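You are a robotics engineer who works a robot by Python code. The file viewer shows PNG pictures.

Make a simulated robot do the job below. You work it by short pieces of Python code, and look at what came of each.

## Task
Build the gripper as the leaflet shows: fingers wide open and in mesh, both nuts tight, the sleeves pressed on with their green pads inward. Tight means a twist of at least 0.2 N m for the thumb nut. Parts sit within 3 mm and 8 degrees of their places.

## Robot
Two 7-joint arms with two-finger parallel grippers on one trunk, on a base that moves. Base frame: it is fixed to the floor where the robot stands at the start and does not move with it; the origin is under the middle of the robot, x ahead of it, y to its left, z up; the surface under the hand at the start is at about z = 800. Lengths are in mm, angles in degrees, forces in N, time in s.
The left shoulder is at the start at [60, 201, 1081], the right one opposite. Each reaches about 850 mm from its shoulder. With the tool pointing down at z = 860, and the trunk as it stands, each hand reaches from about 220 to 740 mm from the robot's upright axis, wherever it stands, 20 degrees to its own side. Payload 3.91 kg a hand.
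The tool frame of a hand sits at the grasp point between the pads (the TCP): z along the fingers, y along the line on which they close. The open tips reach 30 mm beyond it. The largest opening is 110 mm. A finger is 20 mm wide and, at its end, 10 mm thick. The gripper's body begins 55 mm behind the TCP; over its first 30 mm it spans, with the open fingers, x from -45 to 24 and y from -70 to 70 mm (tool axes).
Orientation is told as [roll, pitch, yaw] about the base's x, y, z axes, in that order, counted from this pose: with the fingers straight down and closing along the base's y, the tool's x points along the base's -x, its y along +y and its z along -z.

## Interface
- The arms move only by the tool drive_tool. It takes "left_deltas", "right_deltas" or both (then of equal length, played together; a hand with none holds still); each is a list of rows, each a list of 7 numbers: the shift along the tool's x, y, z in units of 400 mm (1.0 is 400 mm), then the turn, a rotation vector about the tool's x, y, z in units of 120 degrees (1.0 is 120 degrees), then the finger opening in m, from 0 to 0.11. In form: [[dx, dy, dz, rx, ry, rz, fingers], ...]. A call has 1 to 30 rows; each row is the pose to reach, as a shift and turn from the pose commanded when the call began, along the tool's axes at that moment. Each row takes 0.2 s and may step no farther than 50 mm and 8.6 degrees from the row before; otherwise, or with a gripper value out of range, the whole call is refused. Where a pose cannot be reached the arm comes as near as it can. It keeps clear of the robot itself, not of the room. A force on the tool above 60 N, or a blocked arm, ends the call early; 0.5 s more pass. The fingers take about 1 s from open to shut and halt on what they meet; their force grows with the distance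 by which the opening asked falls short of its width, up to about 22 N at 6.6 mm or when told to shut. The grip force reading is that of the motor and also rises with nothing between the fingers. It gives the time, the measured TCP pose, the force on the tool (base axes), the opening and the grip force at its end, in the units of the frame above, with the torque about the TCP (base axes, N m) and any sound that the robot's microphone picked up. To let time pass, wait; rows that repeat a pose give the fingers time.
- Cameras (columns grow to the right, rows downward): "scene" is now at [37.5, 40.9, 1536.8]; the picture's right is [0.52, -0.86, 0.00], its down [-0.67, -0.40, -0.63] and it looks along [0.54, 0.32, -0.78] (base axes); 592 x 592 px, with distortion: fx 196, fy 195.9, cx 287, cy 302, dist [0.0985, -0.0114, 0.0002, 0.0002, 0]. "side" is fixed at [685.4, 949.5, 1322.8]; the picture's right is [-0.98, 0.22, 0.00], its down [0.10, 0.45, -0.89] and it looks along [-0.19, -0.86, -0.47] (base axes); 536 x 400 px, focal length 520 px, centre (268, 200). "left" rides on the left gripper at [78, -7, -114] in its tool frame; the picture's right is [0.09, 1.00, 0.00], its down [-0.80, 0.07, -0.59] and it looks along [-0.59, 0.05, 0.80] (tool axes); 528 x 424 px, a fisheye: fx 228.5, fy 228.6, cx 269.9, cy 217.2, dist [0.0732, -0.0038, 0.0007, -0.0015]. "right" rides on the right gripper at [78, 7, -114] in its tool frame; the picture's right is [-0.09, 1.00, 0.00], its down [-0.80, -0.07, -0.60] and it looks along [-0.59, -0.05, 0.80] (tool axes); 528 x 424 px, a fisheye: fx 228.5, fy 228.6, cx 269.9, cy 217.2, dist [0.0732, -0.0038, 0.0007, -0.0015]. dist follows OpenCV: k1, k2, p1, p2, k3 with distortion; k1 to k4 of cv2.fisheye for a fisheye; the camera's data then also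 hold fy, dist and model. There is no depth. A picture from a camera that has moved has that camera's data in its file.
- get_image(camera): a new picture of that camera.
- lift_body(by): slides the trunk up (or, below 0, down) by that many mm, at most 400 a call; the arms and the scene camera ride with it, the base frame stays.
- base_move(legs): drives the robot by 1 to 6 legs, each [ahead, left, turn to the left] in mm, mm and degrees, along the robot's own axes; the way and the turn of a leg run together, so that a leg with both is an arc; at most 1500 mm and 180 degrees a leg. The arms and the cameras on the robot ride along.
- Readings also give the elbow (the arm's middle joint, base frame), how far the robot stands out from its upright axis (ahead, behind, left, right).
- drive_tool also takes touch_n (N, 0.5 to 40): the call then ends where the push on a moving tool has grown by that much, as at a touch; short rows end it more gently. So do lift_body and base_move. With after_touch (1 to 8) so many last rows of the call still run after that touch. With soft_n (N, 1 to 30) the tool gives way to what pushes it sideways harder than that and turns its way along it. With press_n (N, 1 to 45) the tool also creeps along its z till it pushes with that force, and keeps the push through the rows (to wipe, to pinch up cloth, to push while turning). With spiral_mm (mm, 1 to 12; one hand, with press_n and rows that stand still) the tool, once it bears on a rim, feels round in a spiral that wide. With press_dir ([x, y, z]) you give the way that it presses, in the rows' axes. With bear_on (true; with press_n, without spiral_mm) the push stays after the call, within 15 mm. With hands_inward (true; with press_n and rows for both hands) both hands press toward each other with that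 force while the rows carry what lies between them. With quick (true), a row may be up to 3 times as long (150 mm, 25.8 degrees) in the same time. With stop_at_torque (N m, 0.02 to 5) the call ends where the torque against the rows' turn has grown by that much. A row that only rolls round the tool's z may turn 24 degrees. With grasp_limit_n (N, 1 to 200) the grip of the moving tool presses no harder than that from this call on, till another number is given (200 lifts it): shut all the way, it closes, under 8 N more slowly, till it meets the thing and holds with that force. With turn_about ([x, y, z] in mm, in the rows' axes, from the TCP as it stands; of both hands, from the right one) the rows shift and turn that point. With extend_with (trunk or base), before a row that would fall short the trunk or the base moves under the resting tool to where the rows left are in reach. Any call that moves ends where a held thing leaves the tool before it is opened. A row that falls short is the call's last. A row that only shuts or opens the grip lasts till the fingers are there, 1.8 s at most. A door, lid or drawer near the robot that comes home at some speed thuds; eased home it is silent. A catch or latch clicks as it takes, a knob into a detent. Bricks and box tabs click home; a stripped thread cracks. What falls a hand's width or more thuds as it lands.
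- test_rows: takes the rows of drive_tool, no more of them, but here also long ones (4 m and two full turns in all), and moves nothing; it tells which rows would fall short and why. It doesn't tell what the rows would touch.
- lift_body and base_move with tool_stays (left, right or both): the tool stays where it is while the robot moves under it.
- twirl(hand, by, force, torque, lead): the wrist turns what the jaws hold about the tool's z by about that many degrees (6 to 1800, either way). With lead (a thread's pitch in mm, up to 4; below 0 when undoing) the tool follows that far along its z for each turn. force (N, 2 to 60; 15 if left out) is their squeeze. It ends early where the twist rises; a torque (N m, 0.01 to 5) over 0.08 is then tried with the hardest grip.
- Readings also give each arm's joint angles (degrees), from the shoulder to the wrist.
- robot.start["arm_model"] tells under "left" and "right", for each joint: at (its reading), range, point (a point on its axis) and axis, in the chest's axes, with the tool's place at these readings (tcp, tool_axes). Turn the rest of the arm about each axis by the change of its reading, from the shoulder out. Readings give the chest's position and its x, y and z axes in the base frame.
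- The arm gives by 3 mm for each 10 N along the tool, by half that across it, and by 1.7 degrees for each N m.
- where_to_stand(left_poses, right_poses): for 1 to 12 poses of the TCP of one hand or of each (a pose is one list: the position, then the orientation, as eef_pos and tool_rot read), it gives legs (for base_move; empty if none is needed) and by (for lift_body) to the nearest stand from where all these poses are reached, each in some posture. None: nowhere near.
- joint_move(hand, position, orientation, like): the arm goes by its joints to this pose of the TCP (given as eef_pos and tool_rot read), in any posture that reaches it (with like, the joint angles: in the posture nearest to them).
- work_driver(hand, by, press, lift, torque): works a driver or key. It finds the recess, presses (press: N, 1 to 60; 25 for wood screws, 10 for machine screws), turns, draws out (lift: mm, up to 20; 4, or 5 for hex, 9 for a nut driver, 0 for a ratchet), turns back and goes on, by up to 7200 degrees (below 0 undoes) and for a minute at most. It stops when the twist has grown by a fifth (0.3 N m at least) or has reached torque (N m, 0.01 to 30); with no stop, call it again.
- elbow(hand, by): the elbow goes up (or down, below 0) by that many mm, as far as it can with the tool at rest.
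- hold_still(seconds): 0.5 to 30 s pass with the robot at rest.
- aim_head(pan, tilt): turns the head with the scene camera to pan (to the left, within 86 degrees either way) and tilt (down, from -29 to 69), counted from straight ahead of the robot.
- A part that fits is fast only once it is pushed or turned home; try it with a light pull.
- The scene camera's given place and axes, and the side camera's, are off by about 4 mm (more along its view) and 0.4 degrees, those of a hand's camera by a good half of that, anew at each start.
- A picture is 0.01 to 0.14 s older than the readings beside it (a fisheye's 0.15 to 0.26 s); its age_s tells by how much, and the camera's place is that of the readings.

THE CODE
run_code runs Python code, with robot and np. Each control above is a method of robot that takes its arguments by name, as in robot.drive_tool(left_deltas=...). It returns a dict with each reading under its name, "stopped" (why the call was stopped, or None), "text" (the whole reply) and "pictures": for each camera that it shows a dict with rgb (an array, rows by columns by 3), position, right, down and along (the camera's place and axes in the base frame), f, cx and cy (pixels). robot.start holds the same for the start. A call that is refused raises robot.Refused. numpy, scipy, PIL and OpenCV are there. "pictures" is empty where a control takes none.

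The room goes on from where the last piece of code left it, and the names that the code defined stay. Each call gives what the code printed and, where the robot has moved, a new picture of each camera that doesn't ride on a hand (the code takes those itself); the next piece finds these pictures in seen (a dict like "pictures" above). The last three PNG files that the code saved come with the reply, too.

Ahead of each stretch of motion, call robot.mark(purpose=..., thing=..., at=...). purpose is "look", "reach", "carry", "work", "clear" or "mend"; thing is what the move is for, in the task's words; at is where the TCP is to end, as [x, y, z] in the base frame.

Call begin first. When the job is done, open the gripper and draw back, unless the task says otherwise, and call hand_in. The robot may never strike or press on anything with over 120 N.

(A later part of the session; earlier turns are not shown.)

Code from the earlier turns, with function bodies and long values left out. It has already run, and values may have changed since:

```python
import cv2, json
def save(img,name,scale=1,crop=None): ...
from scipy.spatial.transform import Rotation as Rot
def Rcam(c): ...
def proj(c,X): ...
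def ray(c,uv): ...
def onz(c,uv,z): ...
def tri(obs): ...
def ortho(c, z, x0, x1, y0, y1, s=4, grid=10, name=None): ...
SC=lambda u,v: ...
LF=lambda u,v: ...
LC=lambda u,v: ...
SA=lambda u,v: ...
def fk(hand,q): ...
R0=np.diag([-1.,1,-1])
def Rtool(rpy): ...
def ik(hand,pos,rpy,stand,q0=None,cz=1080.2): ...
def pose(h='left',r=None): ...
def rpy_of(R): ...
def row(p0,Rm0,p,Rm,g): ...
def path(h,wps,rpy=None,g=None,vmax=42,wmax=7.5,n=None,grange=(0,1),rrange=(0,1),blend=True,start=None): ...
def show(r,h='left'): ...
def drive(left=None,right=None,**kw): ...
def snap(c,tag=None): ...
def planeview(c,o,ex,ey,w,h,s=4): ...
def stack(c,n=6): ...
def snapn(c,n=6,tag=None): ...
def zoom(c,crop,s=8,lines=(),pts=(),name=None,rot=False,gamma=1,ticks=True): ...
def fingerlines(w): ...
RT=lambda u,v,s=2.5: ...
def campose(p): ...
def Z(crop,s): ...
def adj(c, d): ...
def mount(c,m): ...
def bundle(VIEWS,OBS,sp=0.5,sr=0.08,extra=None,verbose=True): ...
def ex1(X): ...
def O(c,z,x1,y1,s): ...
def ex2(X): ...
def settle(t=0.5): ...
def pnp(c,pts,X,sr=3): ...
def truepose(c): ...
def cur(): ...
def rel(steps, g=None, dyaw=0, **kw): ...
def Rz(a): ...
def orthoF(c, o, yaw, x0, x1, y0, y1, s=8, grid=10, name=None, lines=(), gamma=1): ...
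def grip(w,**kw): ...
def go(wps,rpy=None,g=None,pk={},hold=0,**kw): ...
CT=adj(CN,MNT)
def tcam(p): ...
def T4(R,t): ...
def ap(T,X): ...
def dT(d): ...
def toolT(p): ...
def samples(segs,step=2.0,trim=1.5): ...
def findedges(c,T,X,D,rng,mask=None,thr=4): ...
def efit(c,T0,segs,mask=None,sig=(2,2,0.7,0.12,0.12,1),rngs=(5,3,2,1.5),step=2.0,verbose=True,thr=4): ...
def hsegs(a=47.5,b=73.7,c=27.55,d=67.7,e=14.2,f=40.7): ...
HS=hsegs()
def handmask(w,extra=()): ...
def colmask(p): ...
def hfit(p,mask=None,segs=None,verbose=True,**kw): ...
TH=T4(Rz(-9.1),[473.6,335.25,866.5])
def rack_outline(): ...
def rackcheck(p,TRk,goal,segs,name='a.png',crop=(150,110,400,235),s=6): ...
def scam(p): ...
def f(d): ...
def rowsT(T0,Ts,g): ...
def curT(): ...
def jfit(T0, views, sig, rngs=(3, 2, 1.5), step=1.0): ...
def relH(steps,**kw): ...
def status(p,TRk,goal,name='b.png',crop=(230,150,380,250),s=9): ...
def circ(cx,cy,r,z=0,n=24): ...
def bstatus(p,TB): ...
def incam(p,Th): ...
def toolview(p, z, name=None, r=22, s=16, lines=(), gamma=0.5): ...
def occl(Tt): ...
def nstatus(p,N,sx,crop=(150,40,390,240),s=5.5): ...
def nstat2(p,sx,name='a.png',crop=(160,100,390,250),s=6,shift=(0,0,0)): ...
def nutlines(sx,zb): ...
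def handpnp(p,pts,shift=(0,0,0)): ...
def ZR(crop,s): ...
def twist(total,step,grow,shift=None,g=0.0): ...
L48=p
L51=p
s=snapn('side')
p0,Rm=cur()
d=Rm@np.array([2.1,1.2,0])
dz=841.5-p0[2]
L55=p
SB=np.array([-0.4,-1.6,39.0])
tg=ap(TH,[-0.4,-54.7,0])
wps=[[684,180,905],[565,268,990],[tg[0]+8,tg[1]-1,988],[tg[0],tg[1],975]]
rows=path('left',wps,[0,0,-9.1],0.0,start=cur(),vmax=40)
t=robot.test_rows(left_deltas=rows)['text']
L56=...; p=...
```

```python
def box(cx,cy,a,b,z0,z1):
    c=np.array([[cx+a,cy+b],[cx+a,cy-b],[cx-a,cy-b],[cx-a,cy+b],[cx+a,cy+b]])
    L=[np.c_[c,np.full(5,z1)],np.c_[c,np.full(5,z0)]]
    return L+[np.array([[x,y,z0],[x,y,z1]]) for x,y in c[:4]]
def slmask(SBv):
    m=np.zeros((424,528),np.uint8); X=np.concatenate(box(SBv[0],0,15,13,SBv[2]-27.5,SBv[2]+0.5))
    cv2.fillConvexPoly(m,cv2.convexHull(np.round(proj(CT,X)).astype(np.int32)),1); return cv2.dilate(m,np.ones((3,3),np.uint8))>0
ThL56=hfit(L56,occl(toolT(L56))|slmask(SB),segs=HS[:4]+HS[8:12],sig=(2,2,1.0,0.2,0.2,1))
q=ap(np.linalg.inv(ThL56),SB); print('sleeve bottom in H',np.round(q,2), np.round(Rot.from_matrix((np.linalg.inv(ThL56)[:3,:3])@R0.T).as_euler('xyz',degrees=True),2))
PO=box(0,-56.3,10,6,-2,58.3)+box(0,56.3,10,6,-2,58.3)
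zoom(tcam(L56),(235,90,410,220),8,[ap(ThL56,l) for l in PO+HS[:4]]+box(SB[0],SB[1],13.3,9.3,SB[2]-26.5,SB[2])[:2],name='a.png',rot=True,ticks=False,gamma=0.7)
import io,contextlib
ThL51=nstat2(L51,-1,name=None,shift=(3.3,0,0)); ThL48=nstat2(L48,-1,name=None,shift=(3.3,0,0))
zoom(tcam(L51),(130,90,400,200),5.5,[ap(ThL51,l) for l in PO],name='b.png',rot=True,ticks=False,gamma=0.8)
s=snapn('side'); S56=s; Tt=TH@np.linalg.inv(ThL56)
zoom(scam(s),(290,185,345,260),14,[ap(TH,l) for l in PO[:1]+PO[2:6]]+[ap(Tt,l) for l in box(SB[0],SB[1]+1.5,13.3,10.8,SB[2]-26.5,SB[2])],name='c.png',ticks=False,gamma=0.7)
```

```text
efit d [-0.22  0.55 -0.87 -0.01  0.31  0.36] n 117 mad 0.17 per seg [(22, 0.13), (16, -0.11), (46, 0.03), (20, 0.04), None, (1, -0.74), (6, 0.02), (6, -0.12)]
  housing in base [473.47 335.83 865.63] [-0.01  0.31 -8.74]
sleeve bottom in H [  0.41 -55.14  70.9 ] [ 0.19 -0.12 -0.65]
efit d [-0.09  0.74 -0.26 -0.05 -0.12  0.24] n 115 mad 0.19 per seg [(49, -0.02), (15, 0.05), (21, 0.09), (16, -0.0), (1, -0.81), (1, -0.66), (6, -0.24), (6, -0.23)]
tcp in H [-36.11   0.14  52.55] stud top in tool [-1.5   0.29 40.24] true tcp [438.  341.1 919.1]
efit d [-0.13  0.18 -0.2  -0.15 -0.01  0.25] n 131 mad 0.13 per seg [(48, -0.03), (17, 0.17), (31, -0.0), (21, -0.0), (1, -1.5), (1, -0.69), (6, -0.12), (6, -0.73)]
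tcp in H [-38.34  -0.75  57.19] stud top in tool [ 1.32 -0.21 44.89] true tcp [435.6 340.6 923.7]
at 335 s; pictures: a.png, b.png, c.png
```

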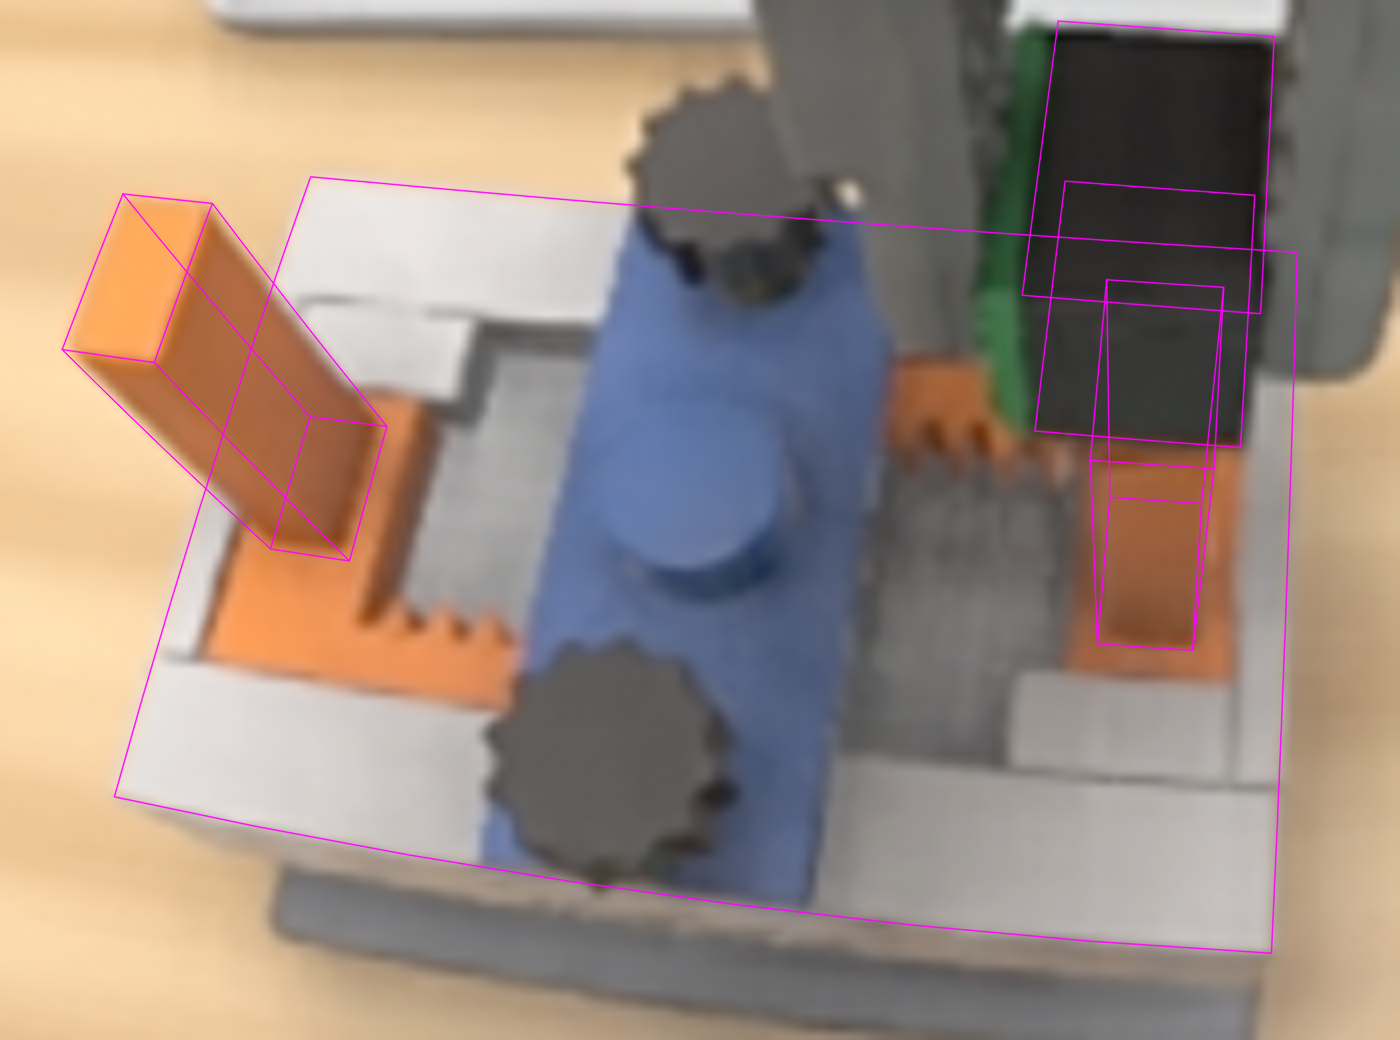

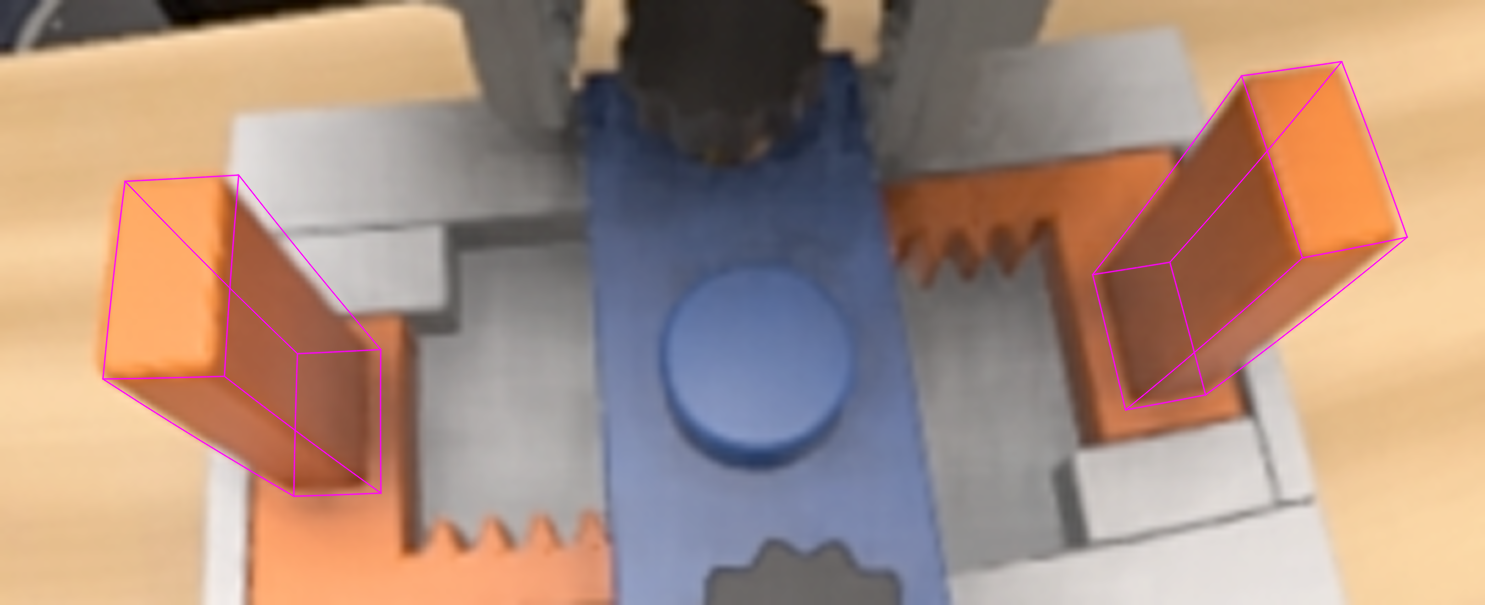

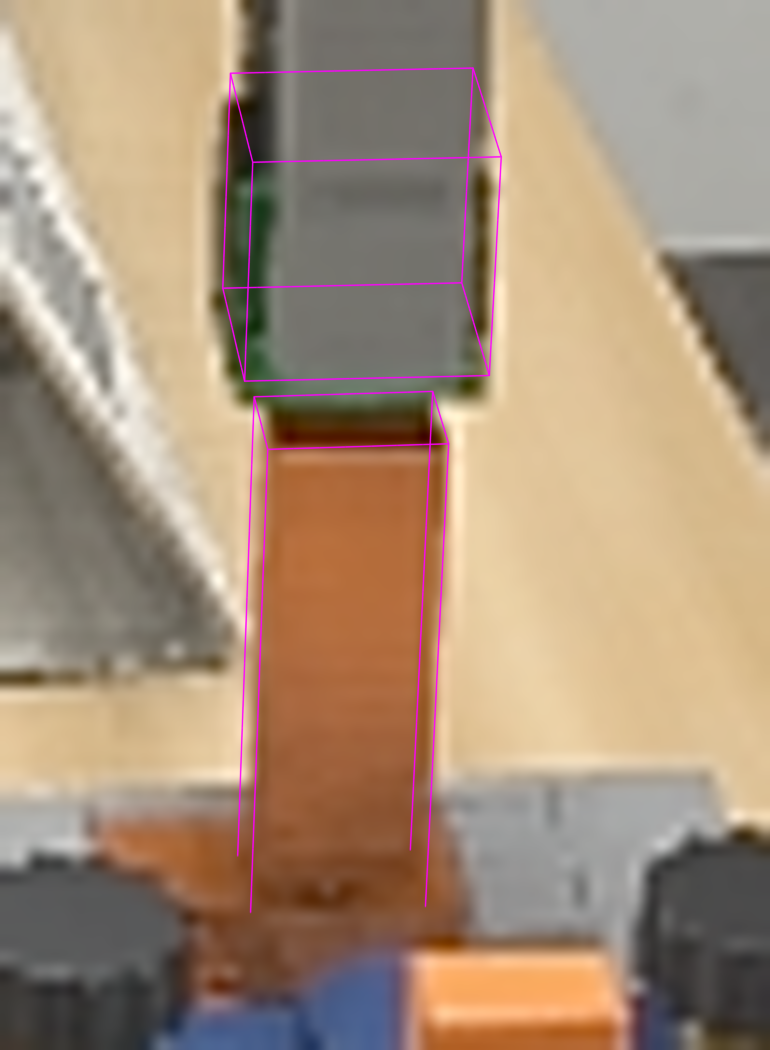

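```python
c=[-0.4,-1.0]
relH([[c[0]*0.6,c[1]*0.6,-2.5,0.3],[c[0],c[1],-6,0.5]]+[[c[0],c[1],-z,0.5] for z in (9,11,13,15,17,19,21)],g=0.0,touch_n=5)
r=settle(0.5); print(r['left_mean force'])
def sstat(p,SBv,sy,shift=(0,0,0),crop=(215,70,400,220),sc=7,segs=None):
    Tt=T4(np.eye(3),shift)@toolT(p)
    msk=occl(Tt)|slmask(SBv)|handmask(p['w'])|colmask(p)
    Th=efit(tcam(p),np.linalg.inv(Tt)@TH,segs or HS[:4]+HS[8:12],msk,sig=(3,3,1.0,0.2,0.2,1),rngs=(5,3,2,1.5))
    Ti=np.linalg.inv(Th); q=ap(Ti,SBv)
    print('sleeve bottom in H',np.round(q,2),'off post top',np.round(q-[0,sy*56.3,58.3],2),'tool rpy in H',np.round(rpy_of(Ti[:3,:3]),2),'true tcp',np.round((TH@Ti)[:3,3],1))
    zoom(tcam(p),crop,sc,[ap(Th,l) for l in PO+HS[:4]]+box(SBv[0],SBv[1],13.3,9.3,SBv[2]-26.5,SBv[2])[:2],name='a.png',rot=True,ticks=False,gamma=0.7)
    return Th
p=snapn('left'); L57=p; Th=sstat(p,SB,-1)
s=snapn('side'); Tt=TH@np.linalg.inv(Th)
zoom(scam(s),(290,185,345,260),14,[ap(TH,l) for l in PO[:1]+PO[2:6]]+[ap(Tt,l) for l in box(SB[0],SB[1]+1.5,13.3,10.8,SB[2]-26.5,SB[2])],name='c.png',ticks=False,gamma=0.7)
```

```text
t 337.3 stopped None pos [465.3, 279.9, 953.3] rot [0.2, 0.3, -8.9] F [-0.7, -1.1, 0.2] T [0.0, 0.01, -0.02] w 21.5 gf 22.1 q [-18.9, 18.1, -11.5, 127.6, -25.8, 40.6, 24.1]
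   | left joints allow a turn about the tool's z of: [210.0, -240.0]
t 337.8 stopped None pos [465.4, 279.9, 953.3] rot [0.2, 0.2, -8.9] F [-0.2, 0.8, 0.4] T [0.02, 0.0, 0.01] w 21.5 gf 21.5 q [-18.9, 18.1, -11.5, 127.7, -25.8, 40.6, 24.2]
   cam-tcp [465.21 280.36 953.18] [ 0.2   0.2  -8.93]
[-0.09, -0.14, -0.07]
efit d [-0.3  -0.8  -1.38 -0.07  0.4   0.33] n 125 mad 0.17 per seg [(20, 0.12), (16, -0.07), (46, 0.03), (30, -0.01), (1, -0.56), None, (6, -0.07), (6, 0.01)]
sleeve bottom in H [  0.3  -56.25  48.99] off post top [ 0.3   0.05 -9.31] tool rpy in H [ 0.26 -0.2  -0.16] true tcp [464.7 281.1 954.5]
at 338 s; pictures: scene, side, a.png, c.png
```

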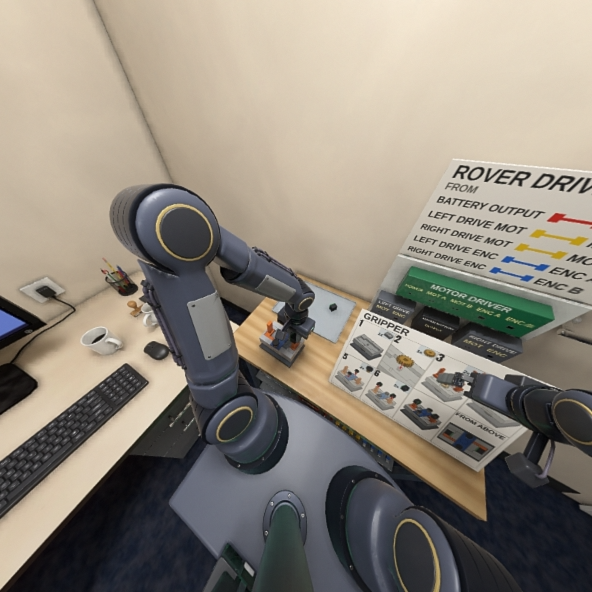

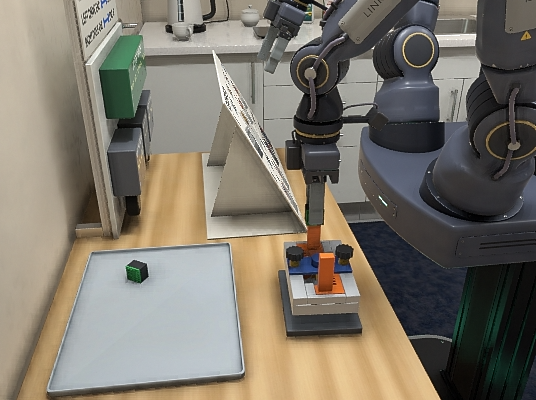

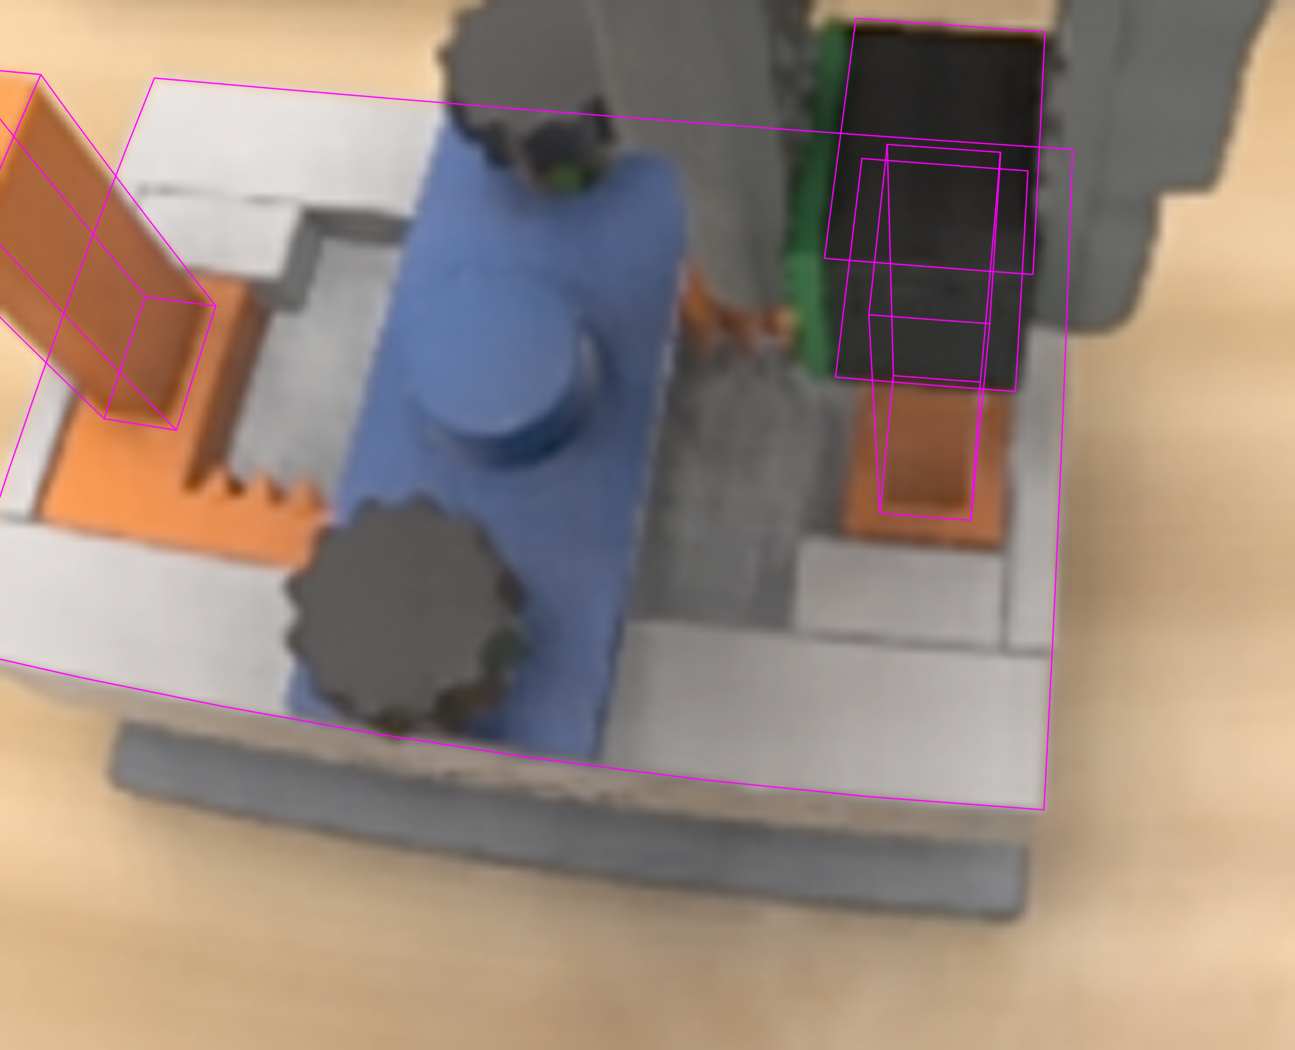

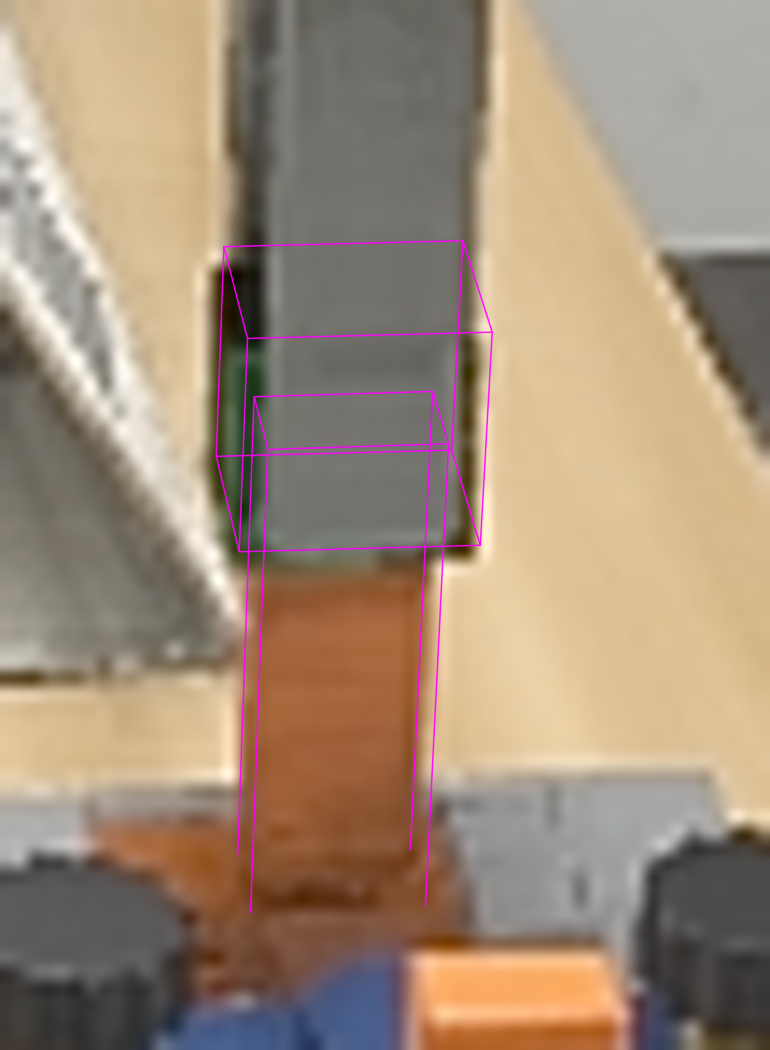

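```python
robot.mark(purpose='work',thing='first sleeve',at=[465.3,279.9,939])
r=relH([[0,0,-z] for z in (3,6,8,10,12,13.5,15,16.5,18,19.5,21,22.5)],g=0.0,touch_n=15)
r=settle(0.5); print(r['left_mean force'])
p=snapn('left'); L58=p; Th=sstat(p,SB,-1)
s=snapn('side'); Tt=TH@np.linalg.inv(Th)
zoom(scam(s),(290,185,345,260),14,[ap(TH,l) for l in PO[:1]+PO[2:6]]+[ap(Tt,l) for l in box(SB[0],SB[1]+1.5,13.3,10.8,SB[2]-26.5,SB[2])],name='c.png',ticks=False,gamma=0.7)
```

```text
t 340.1 stopped stopped in row 9 (left hand): the force on the tool changed by as much as was asked; the commanded pose now lies on the row's line, as far along as the tool got pos [464.8, 281.1, 944.8] rot [0.3, -0.1, -8.9] F [-0.4, -0.4, 1.6] T [-0.02, 0.03, 0.01] w 21.5 gf 21.6 q [-18.7, 19.6, -12.1, 128.5, -26.8, 37.9, 24.9]
   | left joints allow a turn about the tool's z of: [230.0, -230.0]
   | heard: snap
   | stopped in row 9 (left hand): the force on the tool changed by as much as was asked; the commanded pose now lies on the row's line, as far along as the tool got
t 340.6 stopped None pos [464.7, 280.7, 944.7] rot [0.3, 0.1, -8.8] F [-0.3, 0.7, 2.8] T [0.02, -0.03, 0.03] w 21.5 gf 22.2 q [-18.9, 19.6, -12.1, 128.6, -27.0, 37.9, 25.3]
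   cam-tcp [464.1  281.15 943.42] [ 0.37  0.01 -8.89]
[-0.49, 0.19, 1.72]
efit d [-0.65 -0.25 -0.51  0.    0.38  0.44] n 125 mad 0.13 per seg [(21, 0.11), (16, -0.09), (46, 0.02), (28, -0.07), (1, -0.03), (1, -0.39), (6, -0.16), (6, 0.0)]
sleeve bottom in H [ -0.45 -56.02  38.42] off post top [ -0.45   0.28 -19.88] tool rpy in H [ 0.37 -0.36 -0.23] true tcp [463.9 281.4 943.9]
at 341 s; pictures: scene, side, a.png, c.png
```

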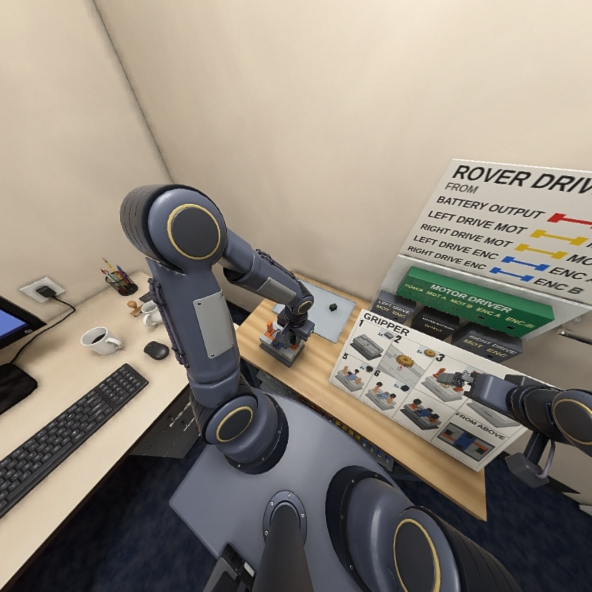

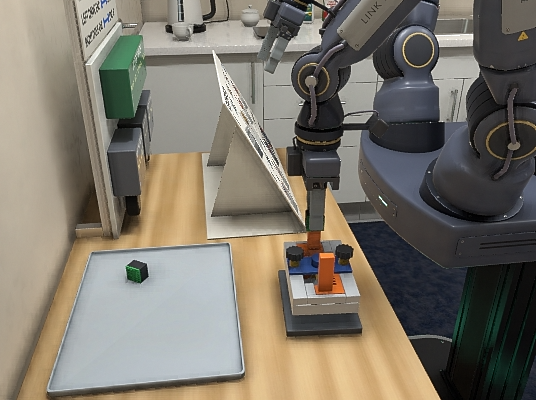

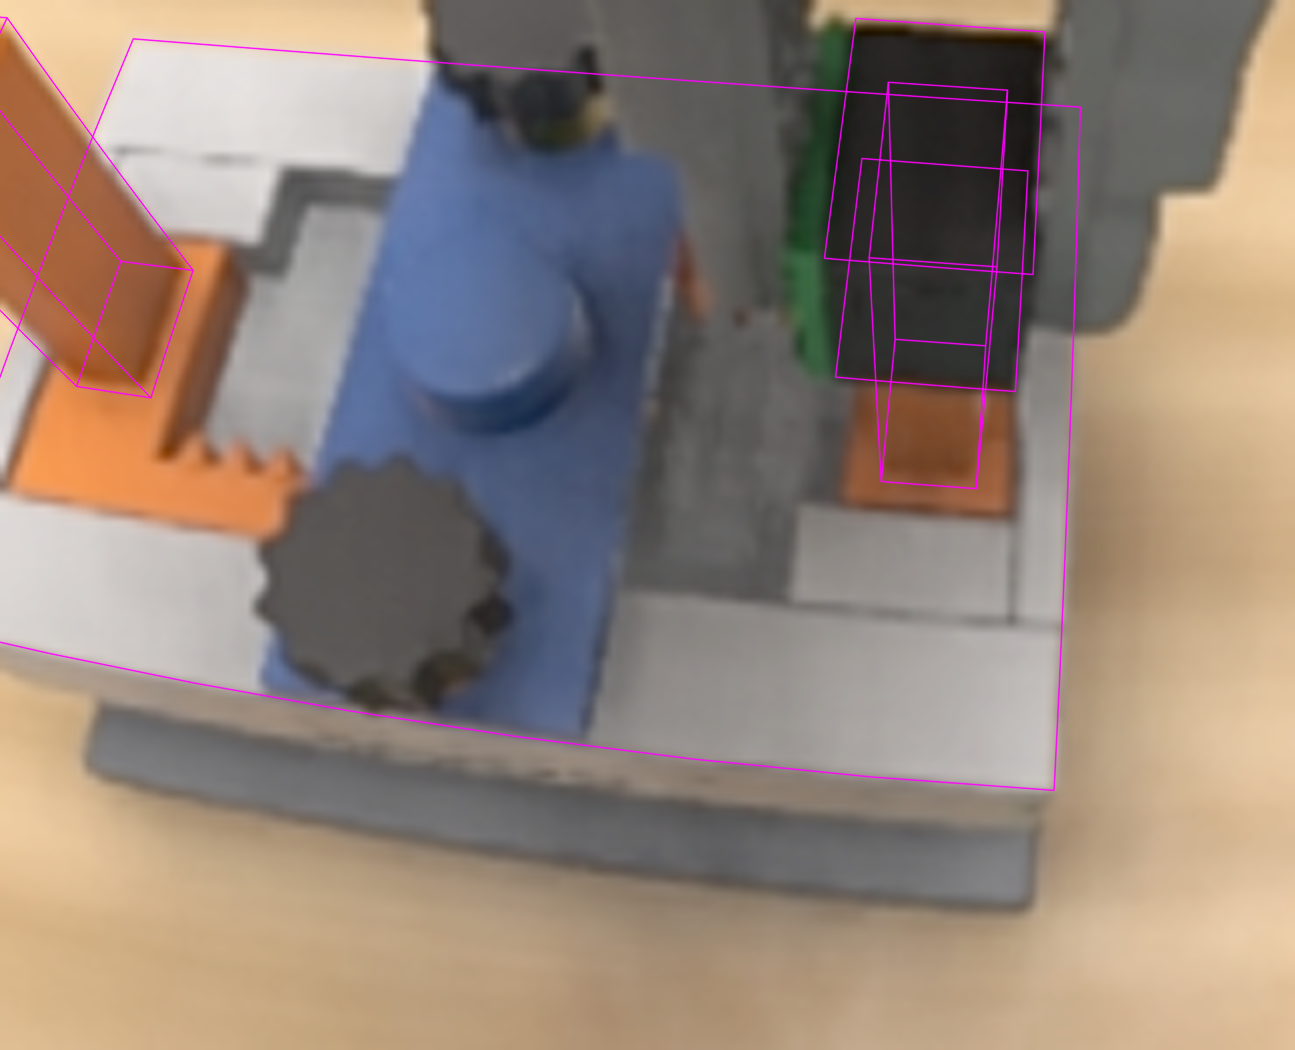

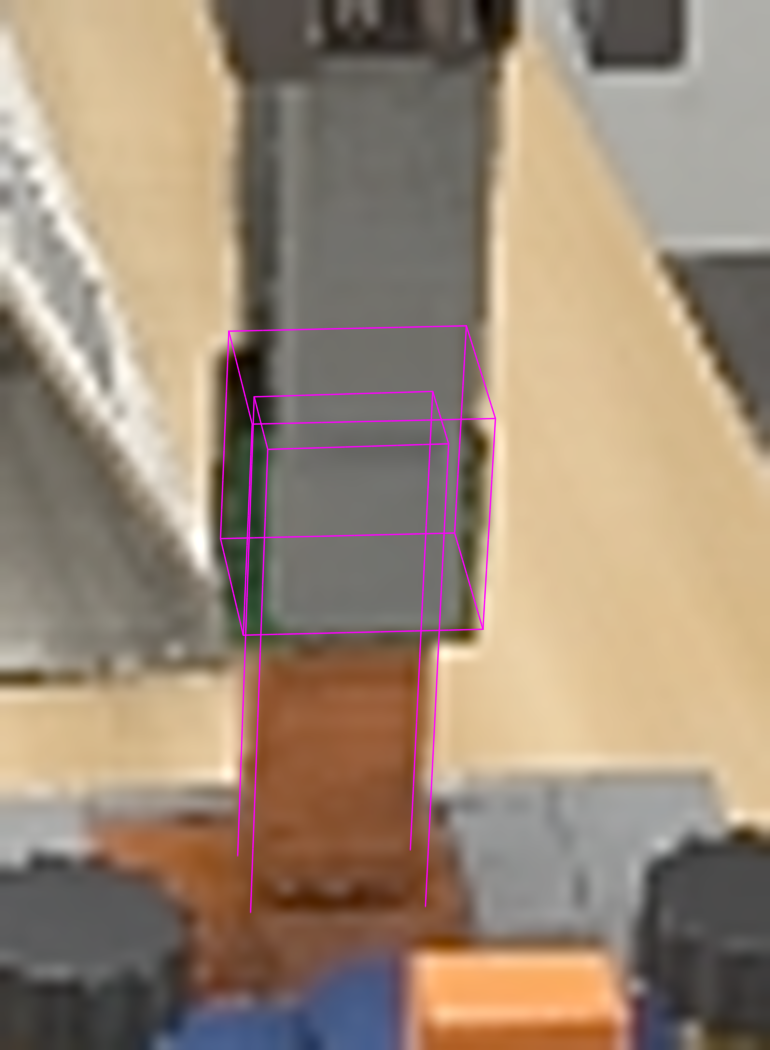

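```python
r=relH([[0,0,1.2],[0,0,2.4]],g=0.0,touch_n=4)
r=settle(0.5); print(r['left_mean force'])
p=snapn('left'); L59=p; Th=sstat(p,SB,-1)
a=zoom(tcam(L58),(235,120,315,200),8,rot=True,ticks=False,gamma=0.6); b=zoom(tcam(L59),(235,120,315,200),8,rot=True,ticks=False,gamma=0.6)
save(np.hstack([a,b]),'a.png')
```

```text
t 341.8 stopped stopped in row 2 (left hand): the force on the tool changed by as much as was asked; the commanded pose now lies on the row's line, as far along as the tool got pos [464.7, 280.8, 945.3] rot [0.1, 0.0, -8.8] F [-0.1, 0.3, -2.2] T [-0.04, 0.03, 0.0] w 21.5 gf 21.9 q [-18.7, 19.4, -12.0, 128.6, -26.7, 38.0, 24.8]
   | left joints allow a turn about the tool's z of: [230.0, -230.0]
   | stopped in row 2 (left hand): the force on the tool changed by as much as was asked; the commanded pose now lies on the row's line, as far along as the tool got
t 342.3 stopped None pos [463.8, 280.9, 944.3] rot [0.1, 0.0, -8.8] F [0.9, 0.3, -2.3] T [0.0, 0.03, 0.05] w 21.5 gf 22.0 q [-18.9, 19.6, -12.0, 128.5, -26.7, 38.1, 25.0]
   cam-tcp [464.05 280.67 943.76] [ 0.2   0.01 -8.85]
[-0.12, 0.07, -1.84]
efit d [-0.59 -0.57 -0.92 -0.01  0.34  0.51] n 125 mad 0.13 per seg [(20, 0.09), (17, -0.11), (46, 0.03), (28, 0.02), (1, -0.04), (1, -0.24), (6, -0.13), (6, -0.07)]
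sleeve bottom in H [ -0.53 -56.31  39.16] off post top [-5.300e-01 -1.000e-02 -1.914e+01] tool rpy in H [ 0.21 -0.33 -0.25] true tcp [463.8 281.3 944.7]
at 342 s; pictures: scene, side, a.png
```

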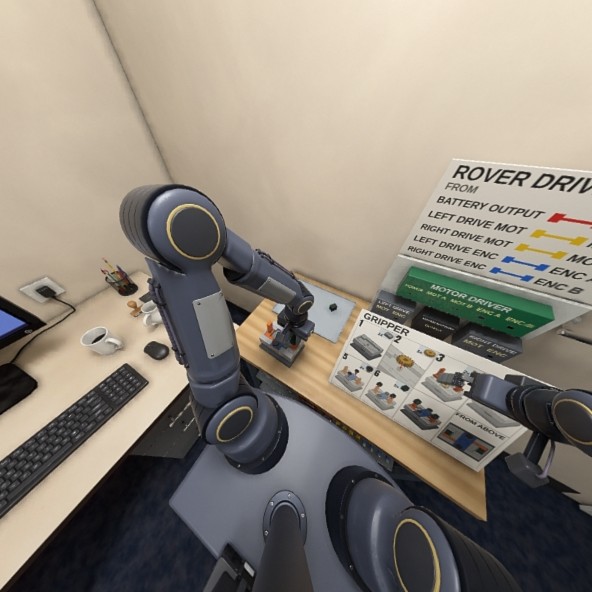

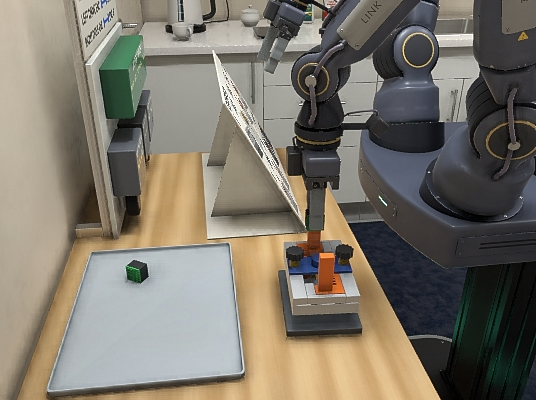

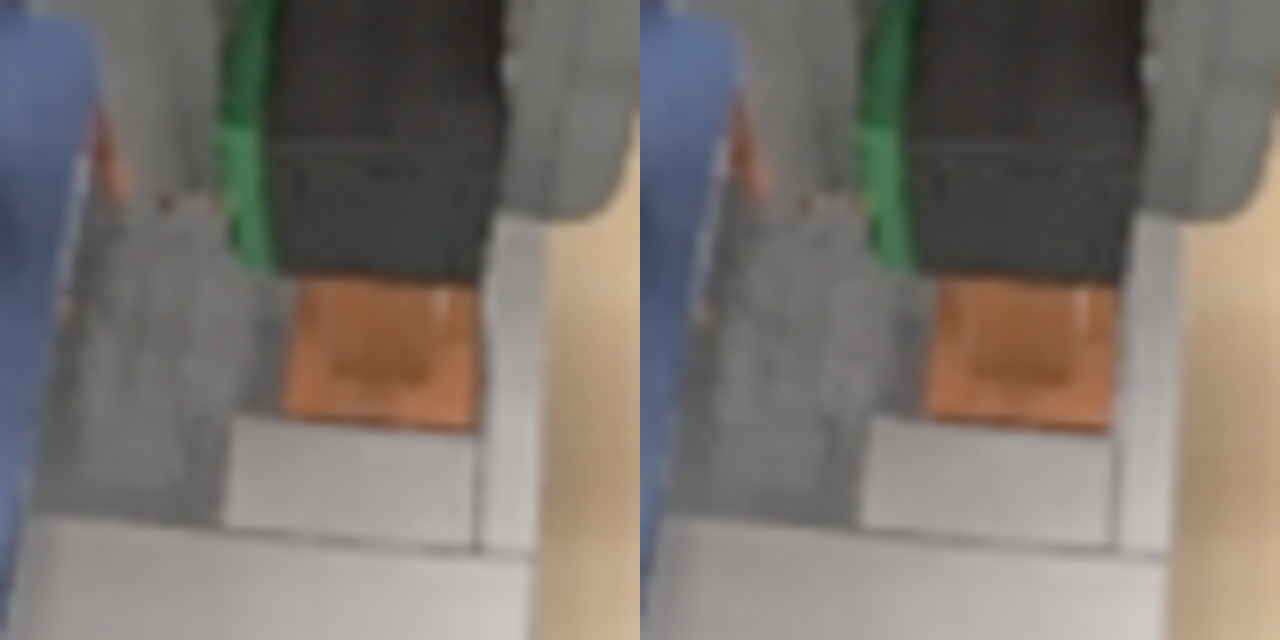

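```python
p0,Rm=cur()
tgL=ap(TH,[0.4,54.7,0])
seq=[([464,281,985],-9),([600,260,985],-22),([745.5,210.6,875],-38),([745.5,210.6,841],-38),([742,215,905],-45),([660,300,975],-95),([560,365,990],-150),([tgL[0],tgL[1],975],-189.1),([tgL[0],tgL[1],940],-189.1)]
rows=[]
for q,y in seq:
    rv=np.array([0,0,-(y+8.85)])/120
    rows.append(list(Rm.T@(np.array(q,float)-p0)/400)+list(rv)+[0.04])
print(robot.test_rows(left_deltas=rows)['text'])
```

```text
every row is in reach
at 342 s; pictures: scene, side
```

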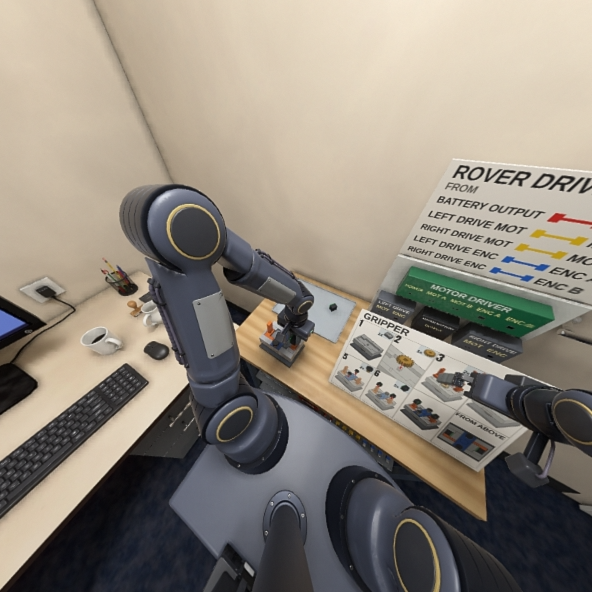

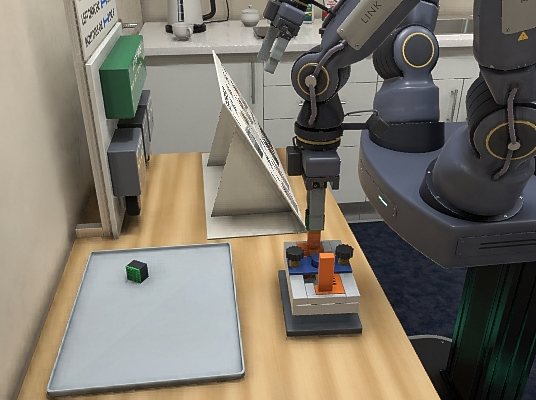

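```python
robot.mark(purpose='clear',thing='first sleeve',at=[466,281,975])
drive([[0,0,0,0,0,0,0.04]])
robot.mark(purpose='reach',thing='second sleeve',at=[745.5,210.6,841])
go([[466,281,985],[610,255,975],[744,211,915],[744.5,210.6,872]],[0,0,-38],0.04,pk=dict(vmax=42,rrange=(0.2,0.85)))
settle(0.5)
p=snapn('left'); L60=p
toolview(p,toolT(p)[2,3]-828.5,'a.png',r=30,s=14,gamma=0.6)
s=snapn('side'); S60=s; zoom(scam(s),(270,195,380,300),10,[ap(TH,l) for l in PO[:1]+PO[6:7]],name='c.png',ticks=False,gamma=0.7)
```

```text
t 343.1 stopped None pos [464.3, 280.8, 944.3] rot [0.1, 0.1, -8.8] F [-0.5, -0.1, -0.5] T [0.02, -0.01, 0.01] w 40.6 gf 0.0 q [-18.8, 19.6, -12.0, 128.4, -26.7, 38.2, 24.9]
   | left joints allow a turn about the tool's z of: [230.0, -230.0]
t 346.1 stopped None pos [747.0, 210.2, 872.3] rot [0.0, -0.1, -37.6] F [0.3, 0.7, 0.2] T [0.02, -0.01, 0.03] w 40.6 gf 0.1 q [-6.7, 64.4, -1.3, 59.2, -21.7, 60.1, -15.5]
   | left joints allow a turn about the tool's z of: [170.0, -220.0]
   tcp [746.86 210.83 872.48] [  0.1   -0.1  -37.61] target [744.5 210.6 872. ] [0, 0, -38] rows 11
t 346.6 stopped None pos [747.0, 210.1, 872.4] rot [0.0, -0.1, -37.6] F [0.4, -0.1, 0.5] T [0.03, 0.02, 0.0] w 40.6 gf 0.1 q [-6.7, 64.4, -1.3, 59.2, -21.7, 60.1, -15.5]
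   cam-tcp [746.87 210.72 872.64] [  0.1   -0.11 -37.61]
at 347 s; pictures: scene, side, a.png, c.png
```

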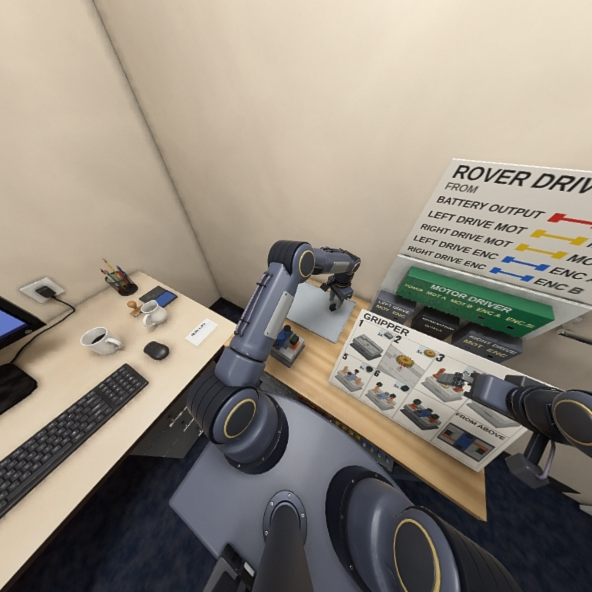

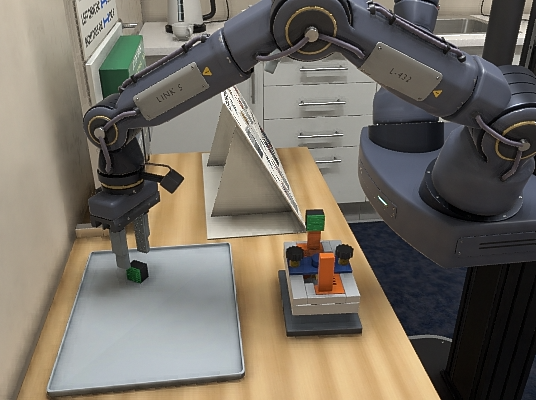

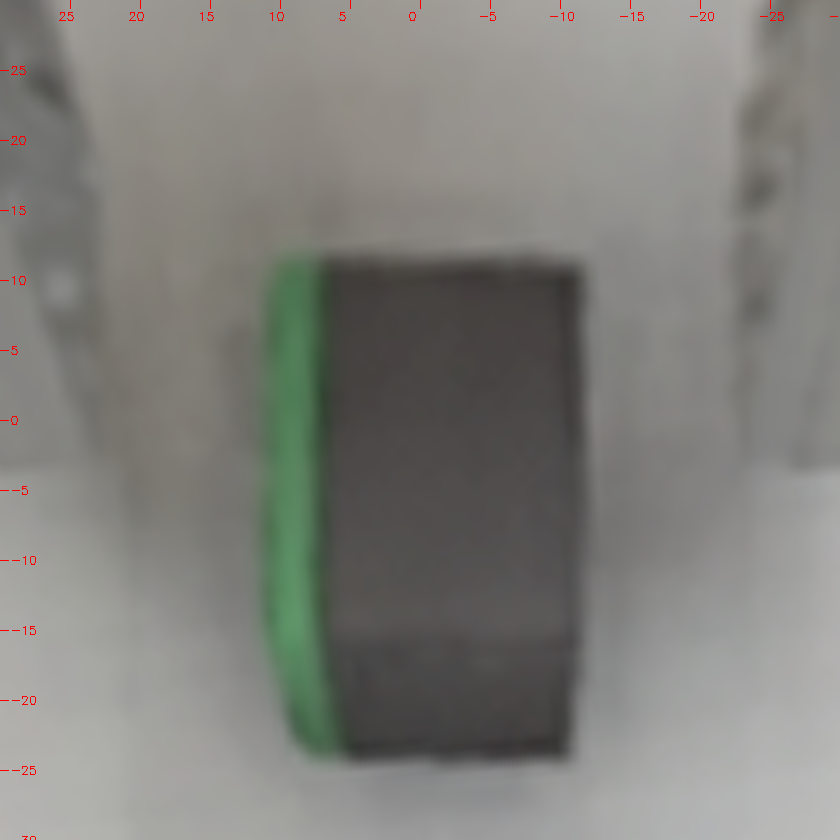

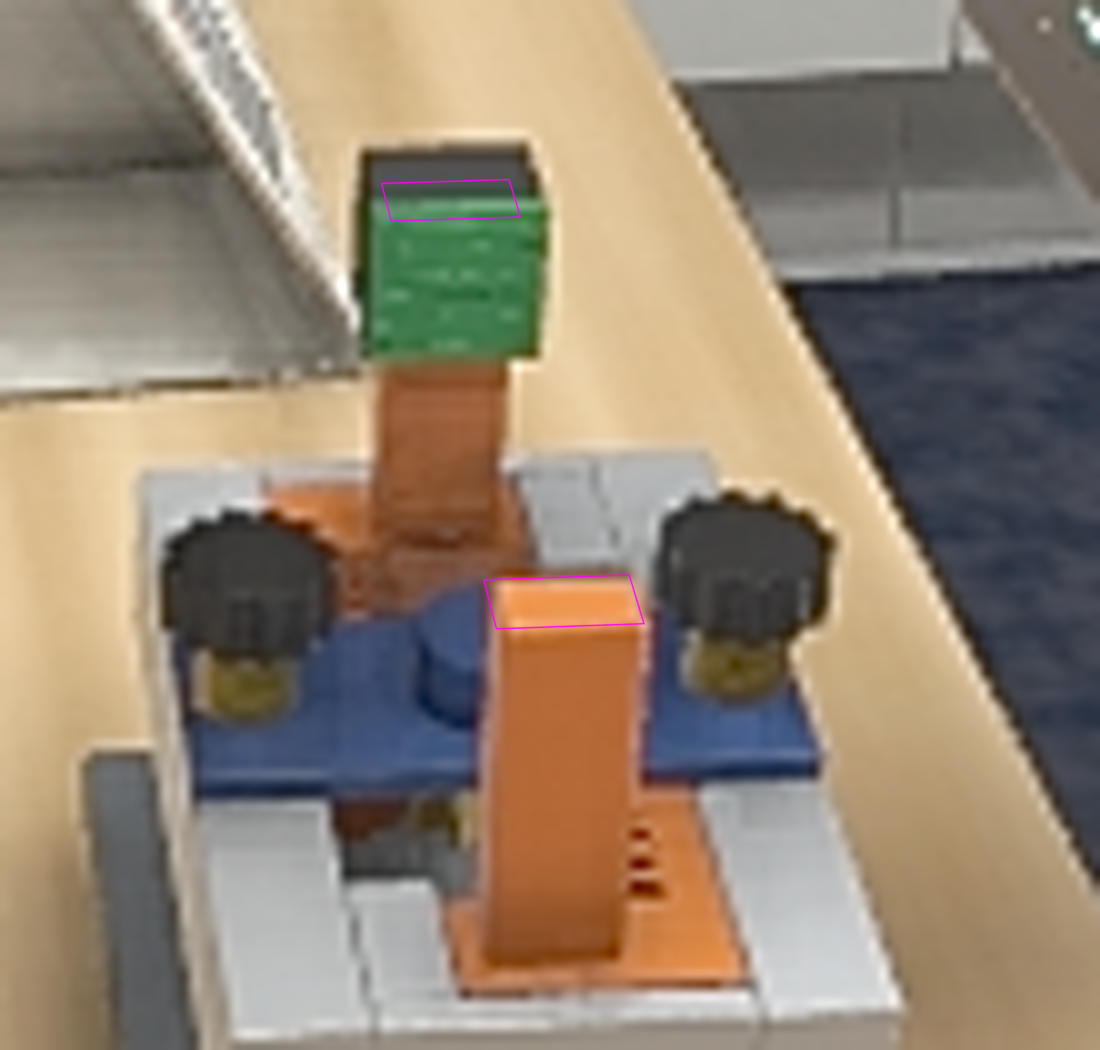

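```python
p0,Rm=cur(); d=Rm@np.array([1.5,-0.3,0]); dz=841.5-p0[2]
rel([[d[0]*0.4,d[1]*0.4,dz*0.2],[d[0]*0.9,d[1]*0.9,dz*0.55],[d[0],d[1],dz*0.87],[d[0],d[1],dz]],g=0.036)
grip(0.0)
settle(0.5)
p=snapn('left'); L61=p; print(toolT(p)[:3,3])
a=toolview(L55,12.5,None,r=28,s=11,gamma=0.5); b=toolview(p,12.5,None,r=28,s=11,gamma=0.5)
save(np.hstack([a,b]),'a.png')
```

```text
t 347.8 stopped None pos [744.4, 211.2, 841.5] rot [0.0, -0.1, -37.6] F [0.0, 0.1, -0.3] T [0.01, -0.02, 0.01] w 36.4 gf 0.0 q [-5.8, 67.1, -1.8, 59.7, -22.0, 56.9, -15.3]
   | left joints allow a turn about the tool's z of: [170.0, -220.0]
t 349.0 stopped None pos [743.9, 210.8, 841.7] rot [0.0, 0.0, -37.6] F [-0.1, 1.1, -1.1] T [-0.02, 0.02, 0.0] w 21.6 gf 21.8 q [-5.8, 67.0, -1.8, 59.8, -22.0, 56.9, -15.3]
   | left joints allow a turn about the tool's z of: [170.0, -220.0]
t 349.5 stopped None pos [743.9, 210.8, 841.7] rot [0.0, 0.0, -37.6] F [-0.3, -0.1, 0.4] T [-0.05, 0.01, -0.01] w 21.6 gf 22.0 q [-5.8, 67.1, -1.8, 59.8, -22.0, 56.9, -15.3]
   cam-tcp [743.71 211.47 841.51] [  0.07   0.04 -37.59]
[743.70668617 211.47116077 841.50674601]
at 350 s; pictures: scene, side, a.png
```

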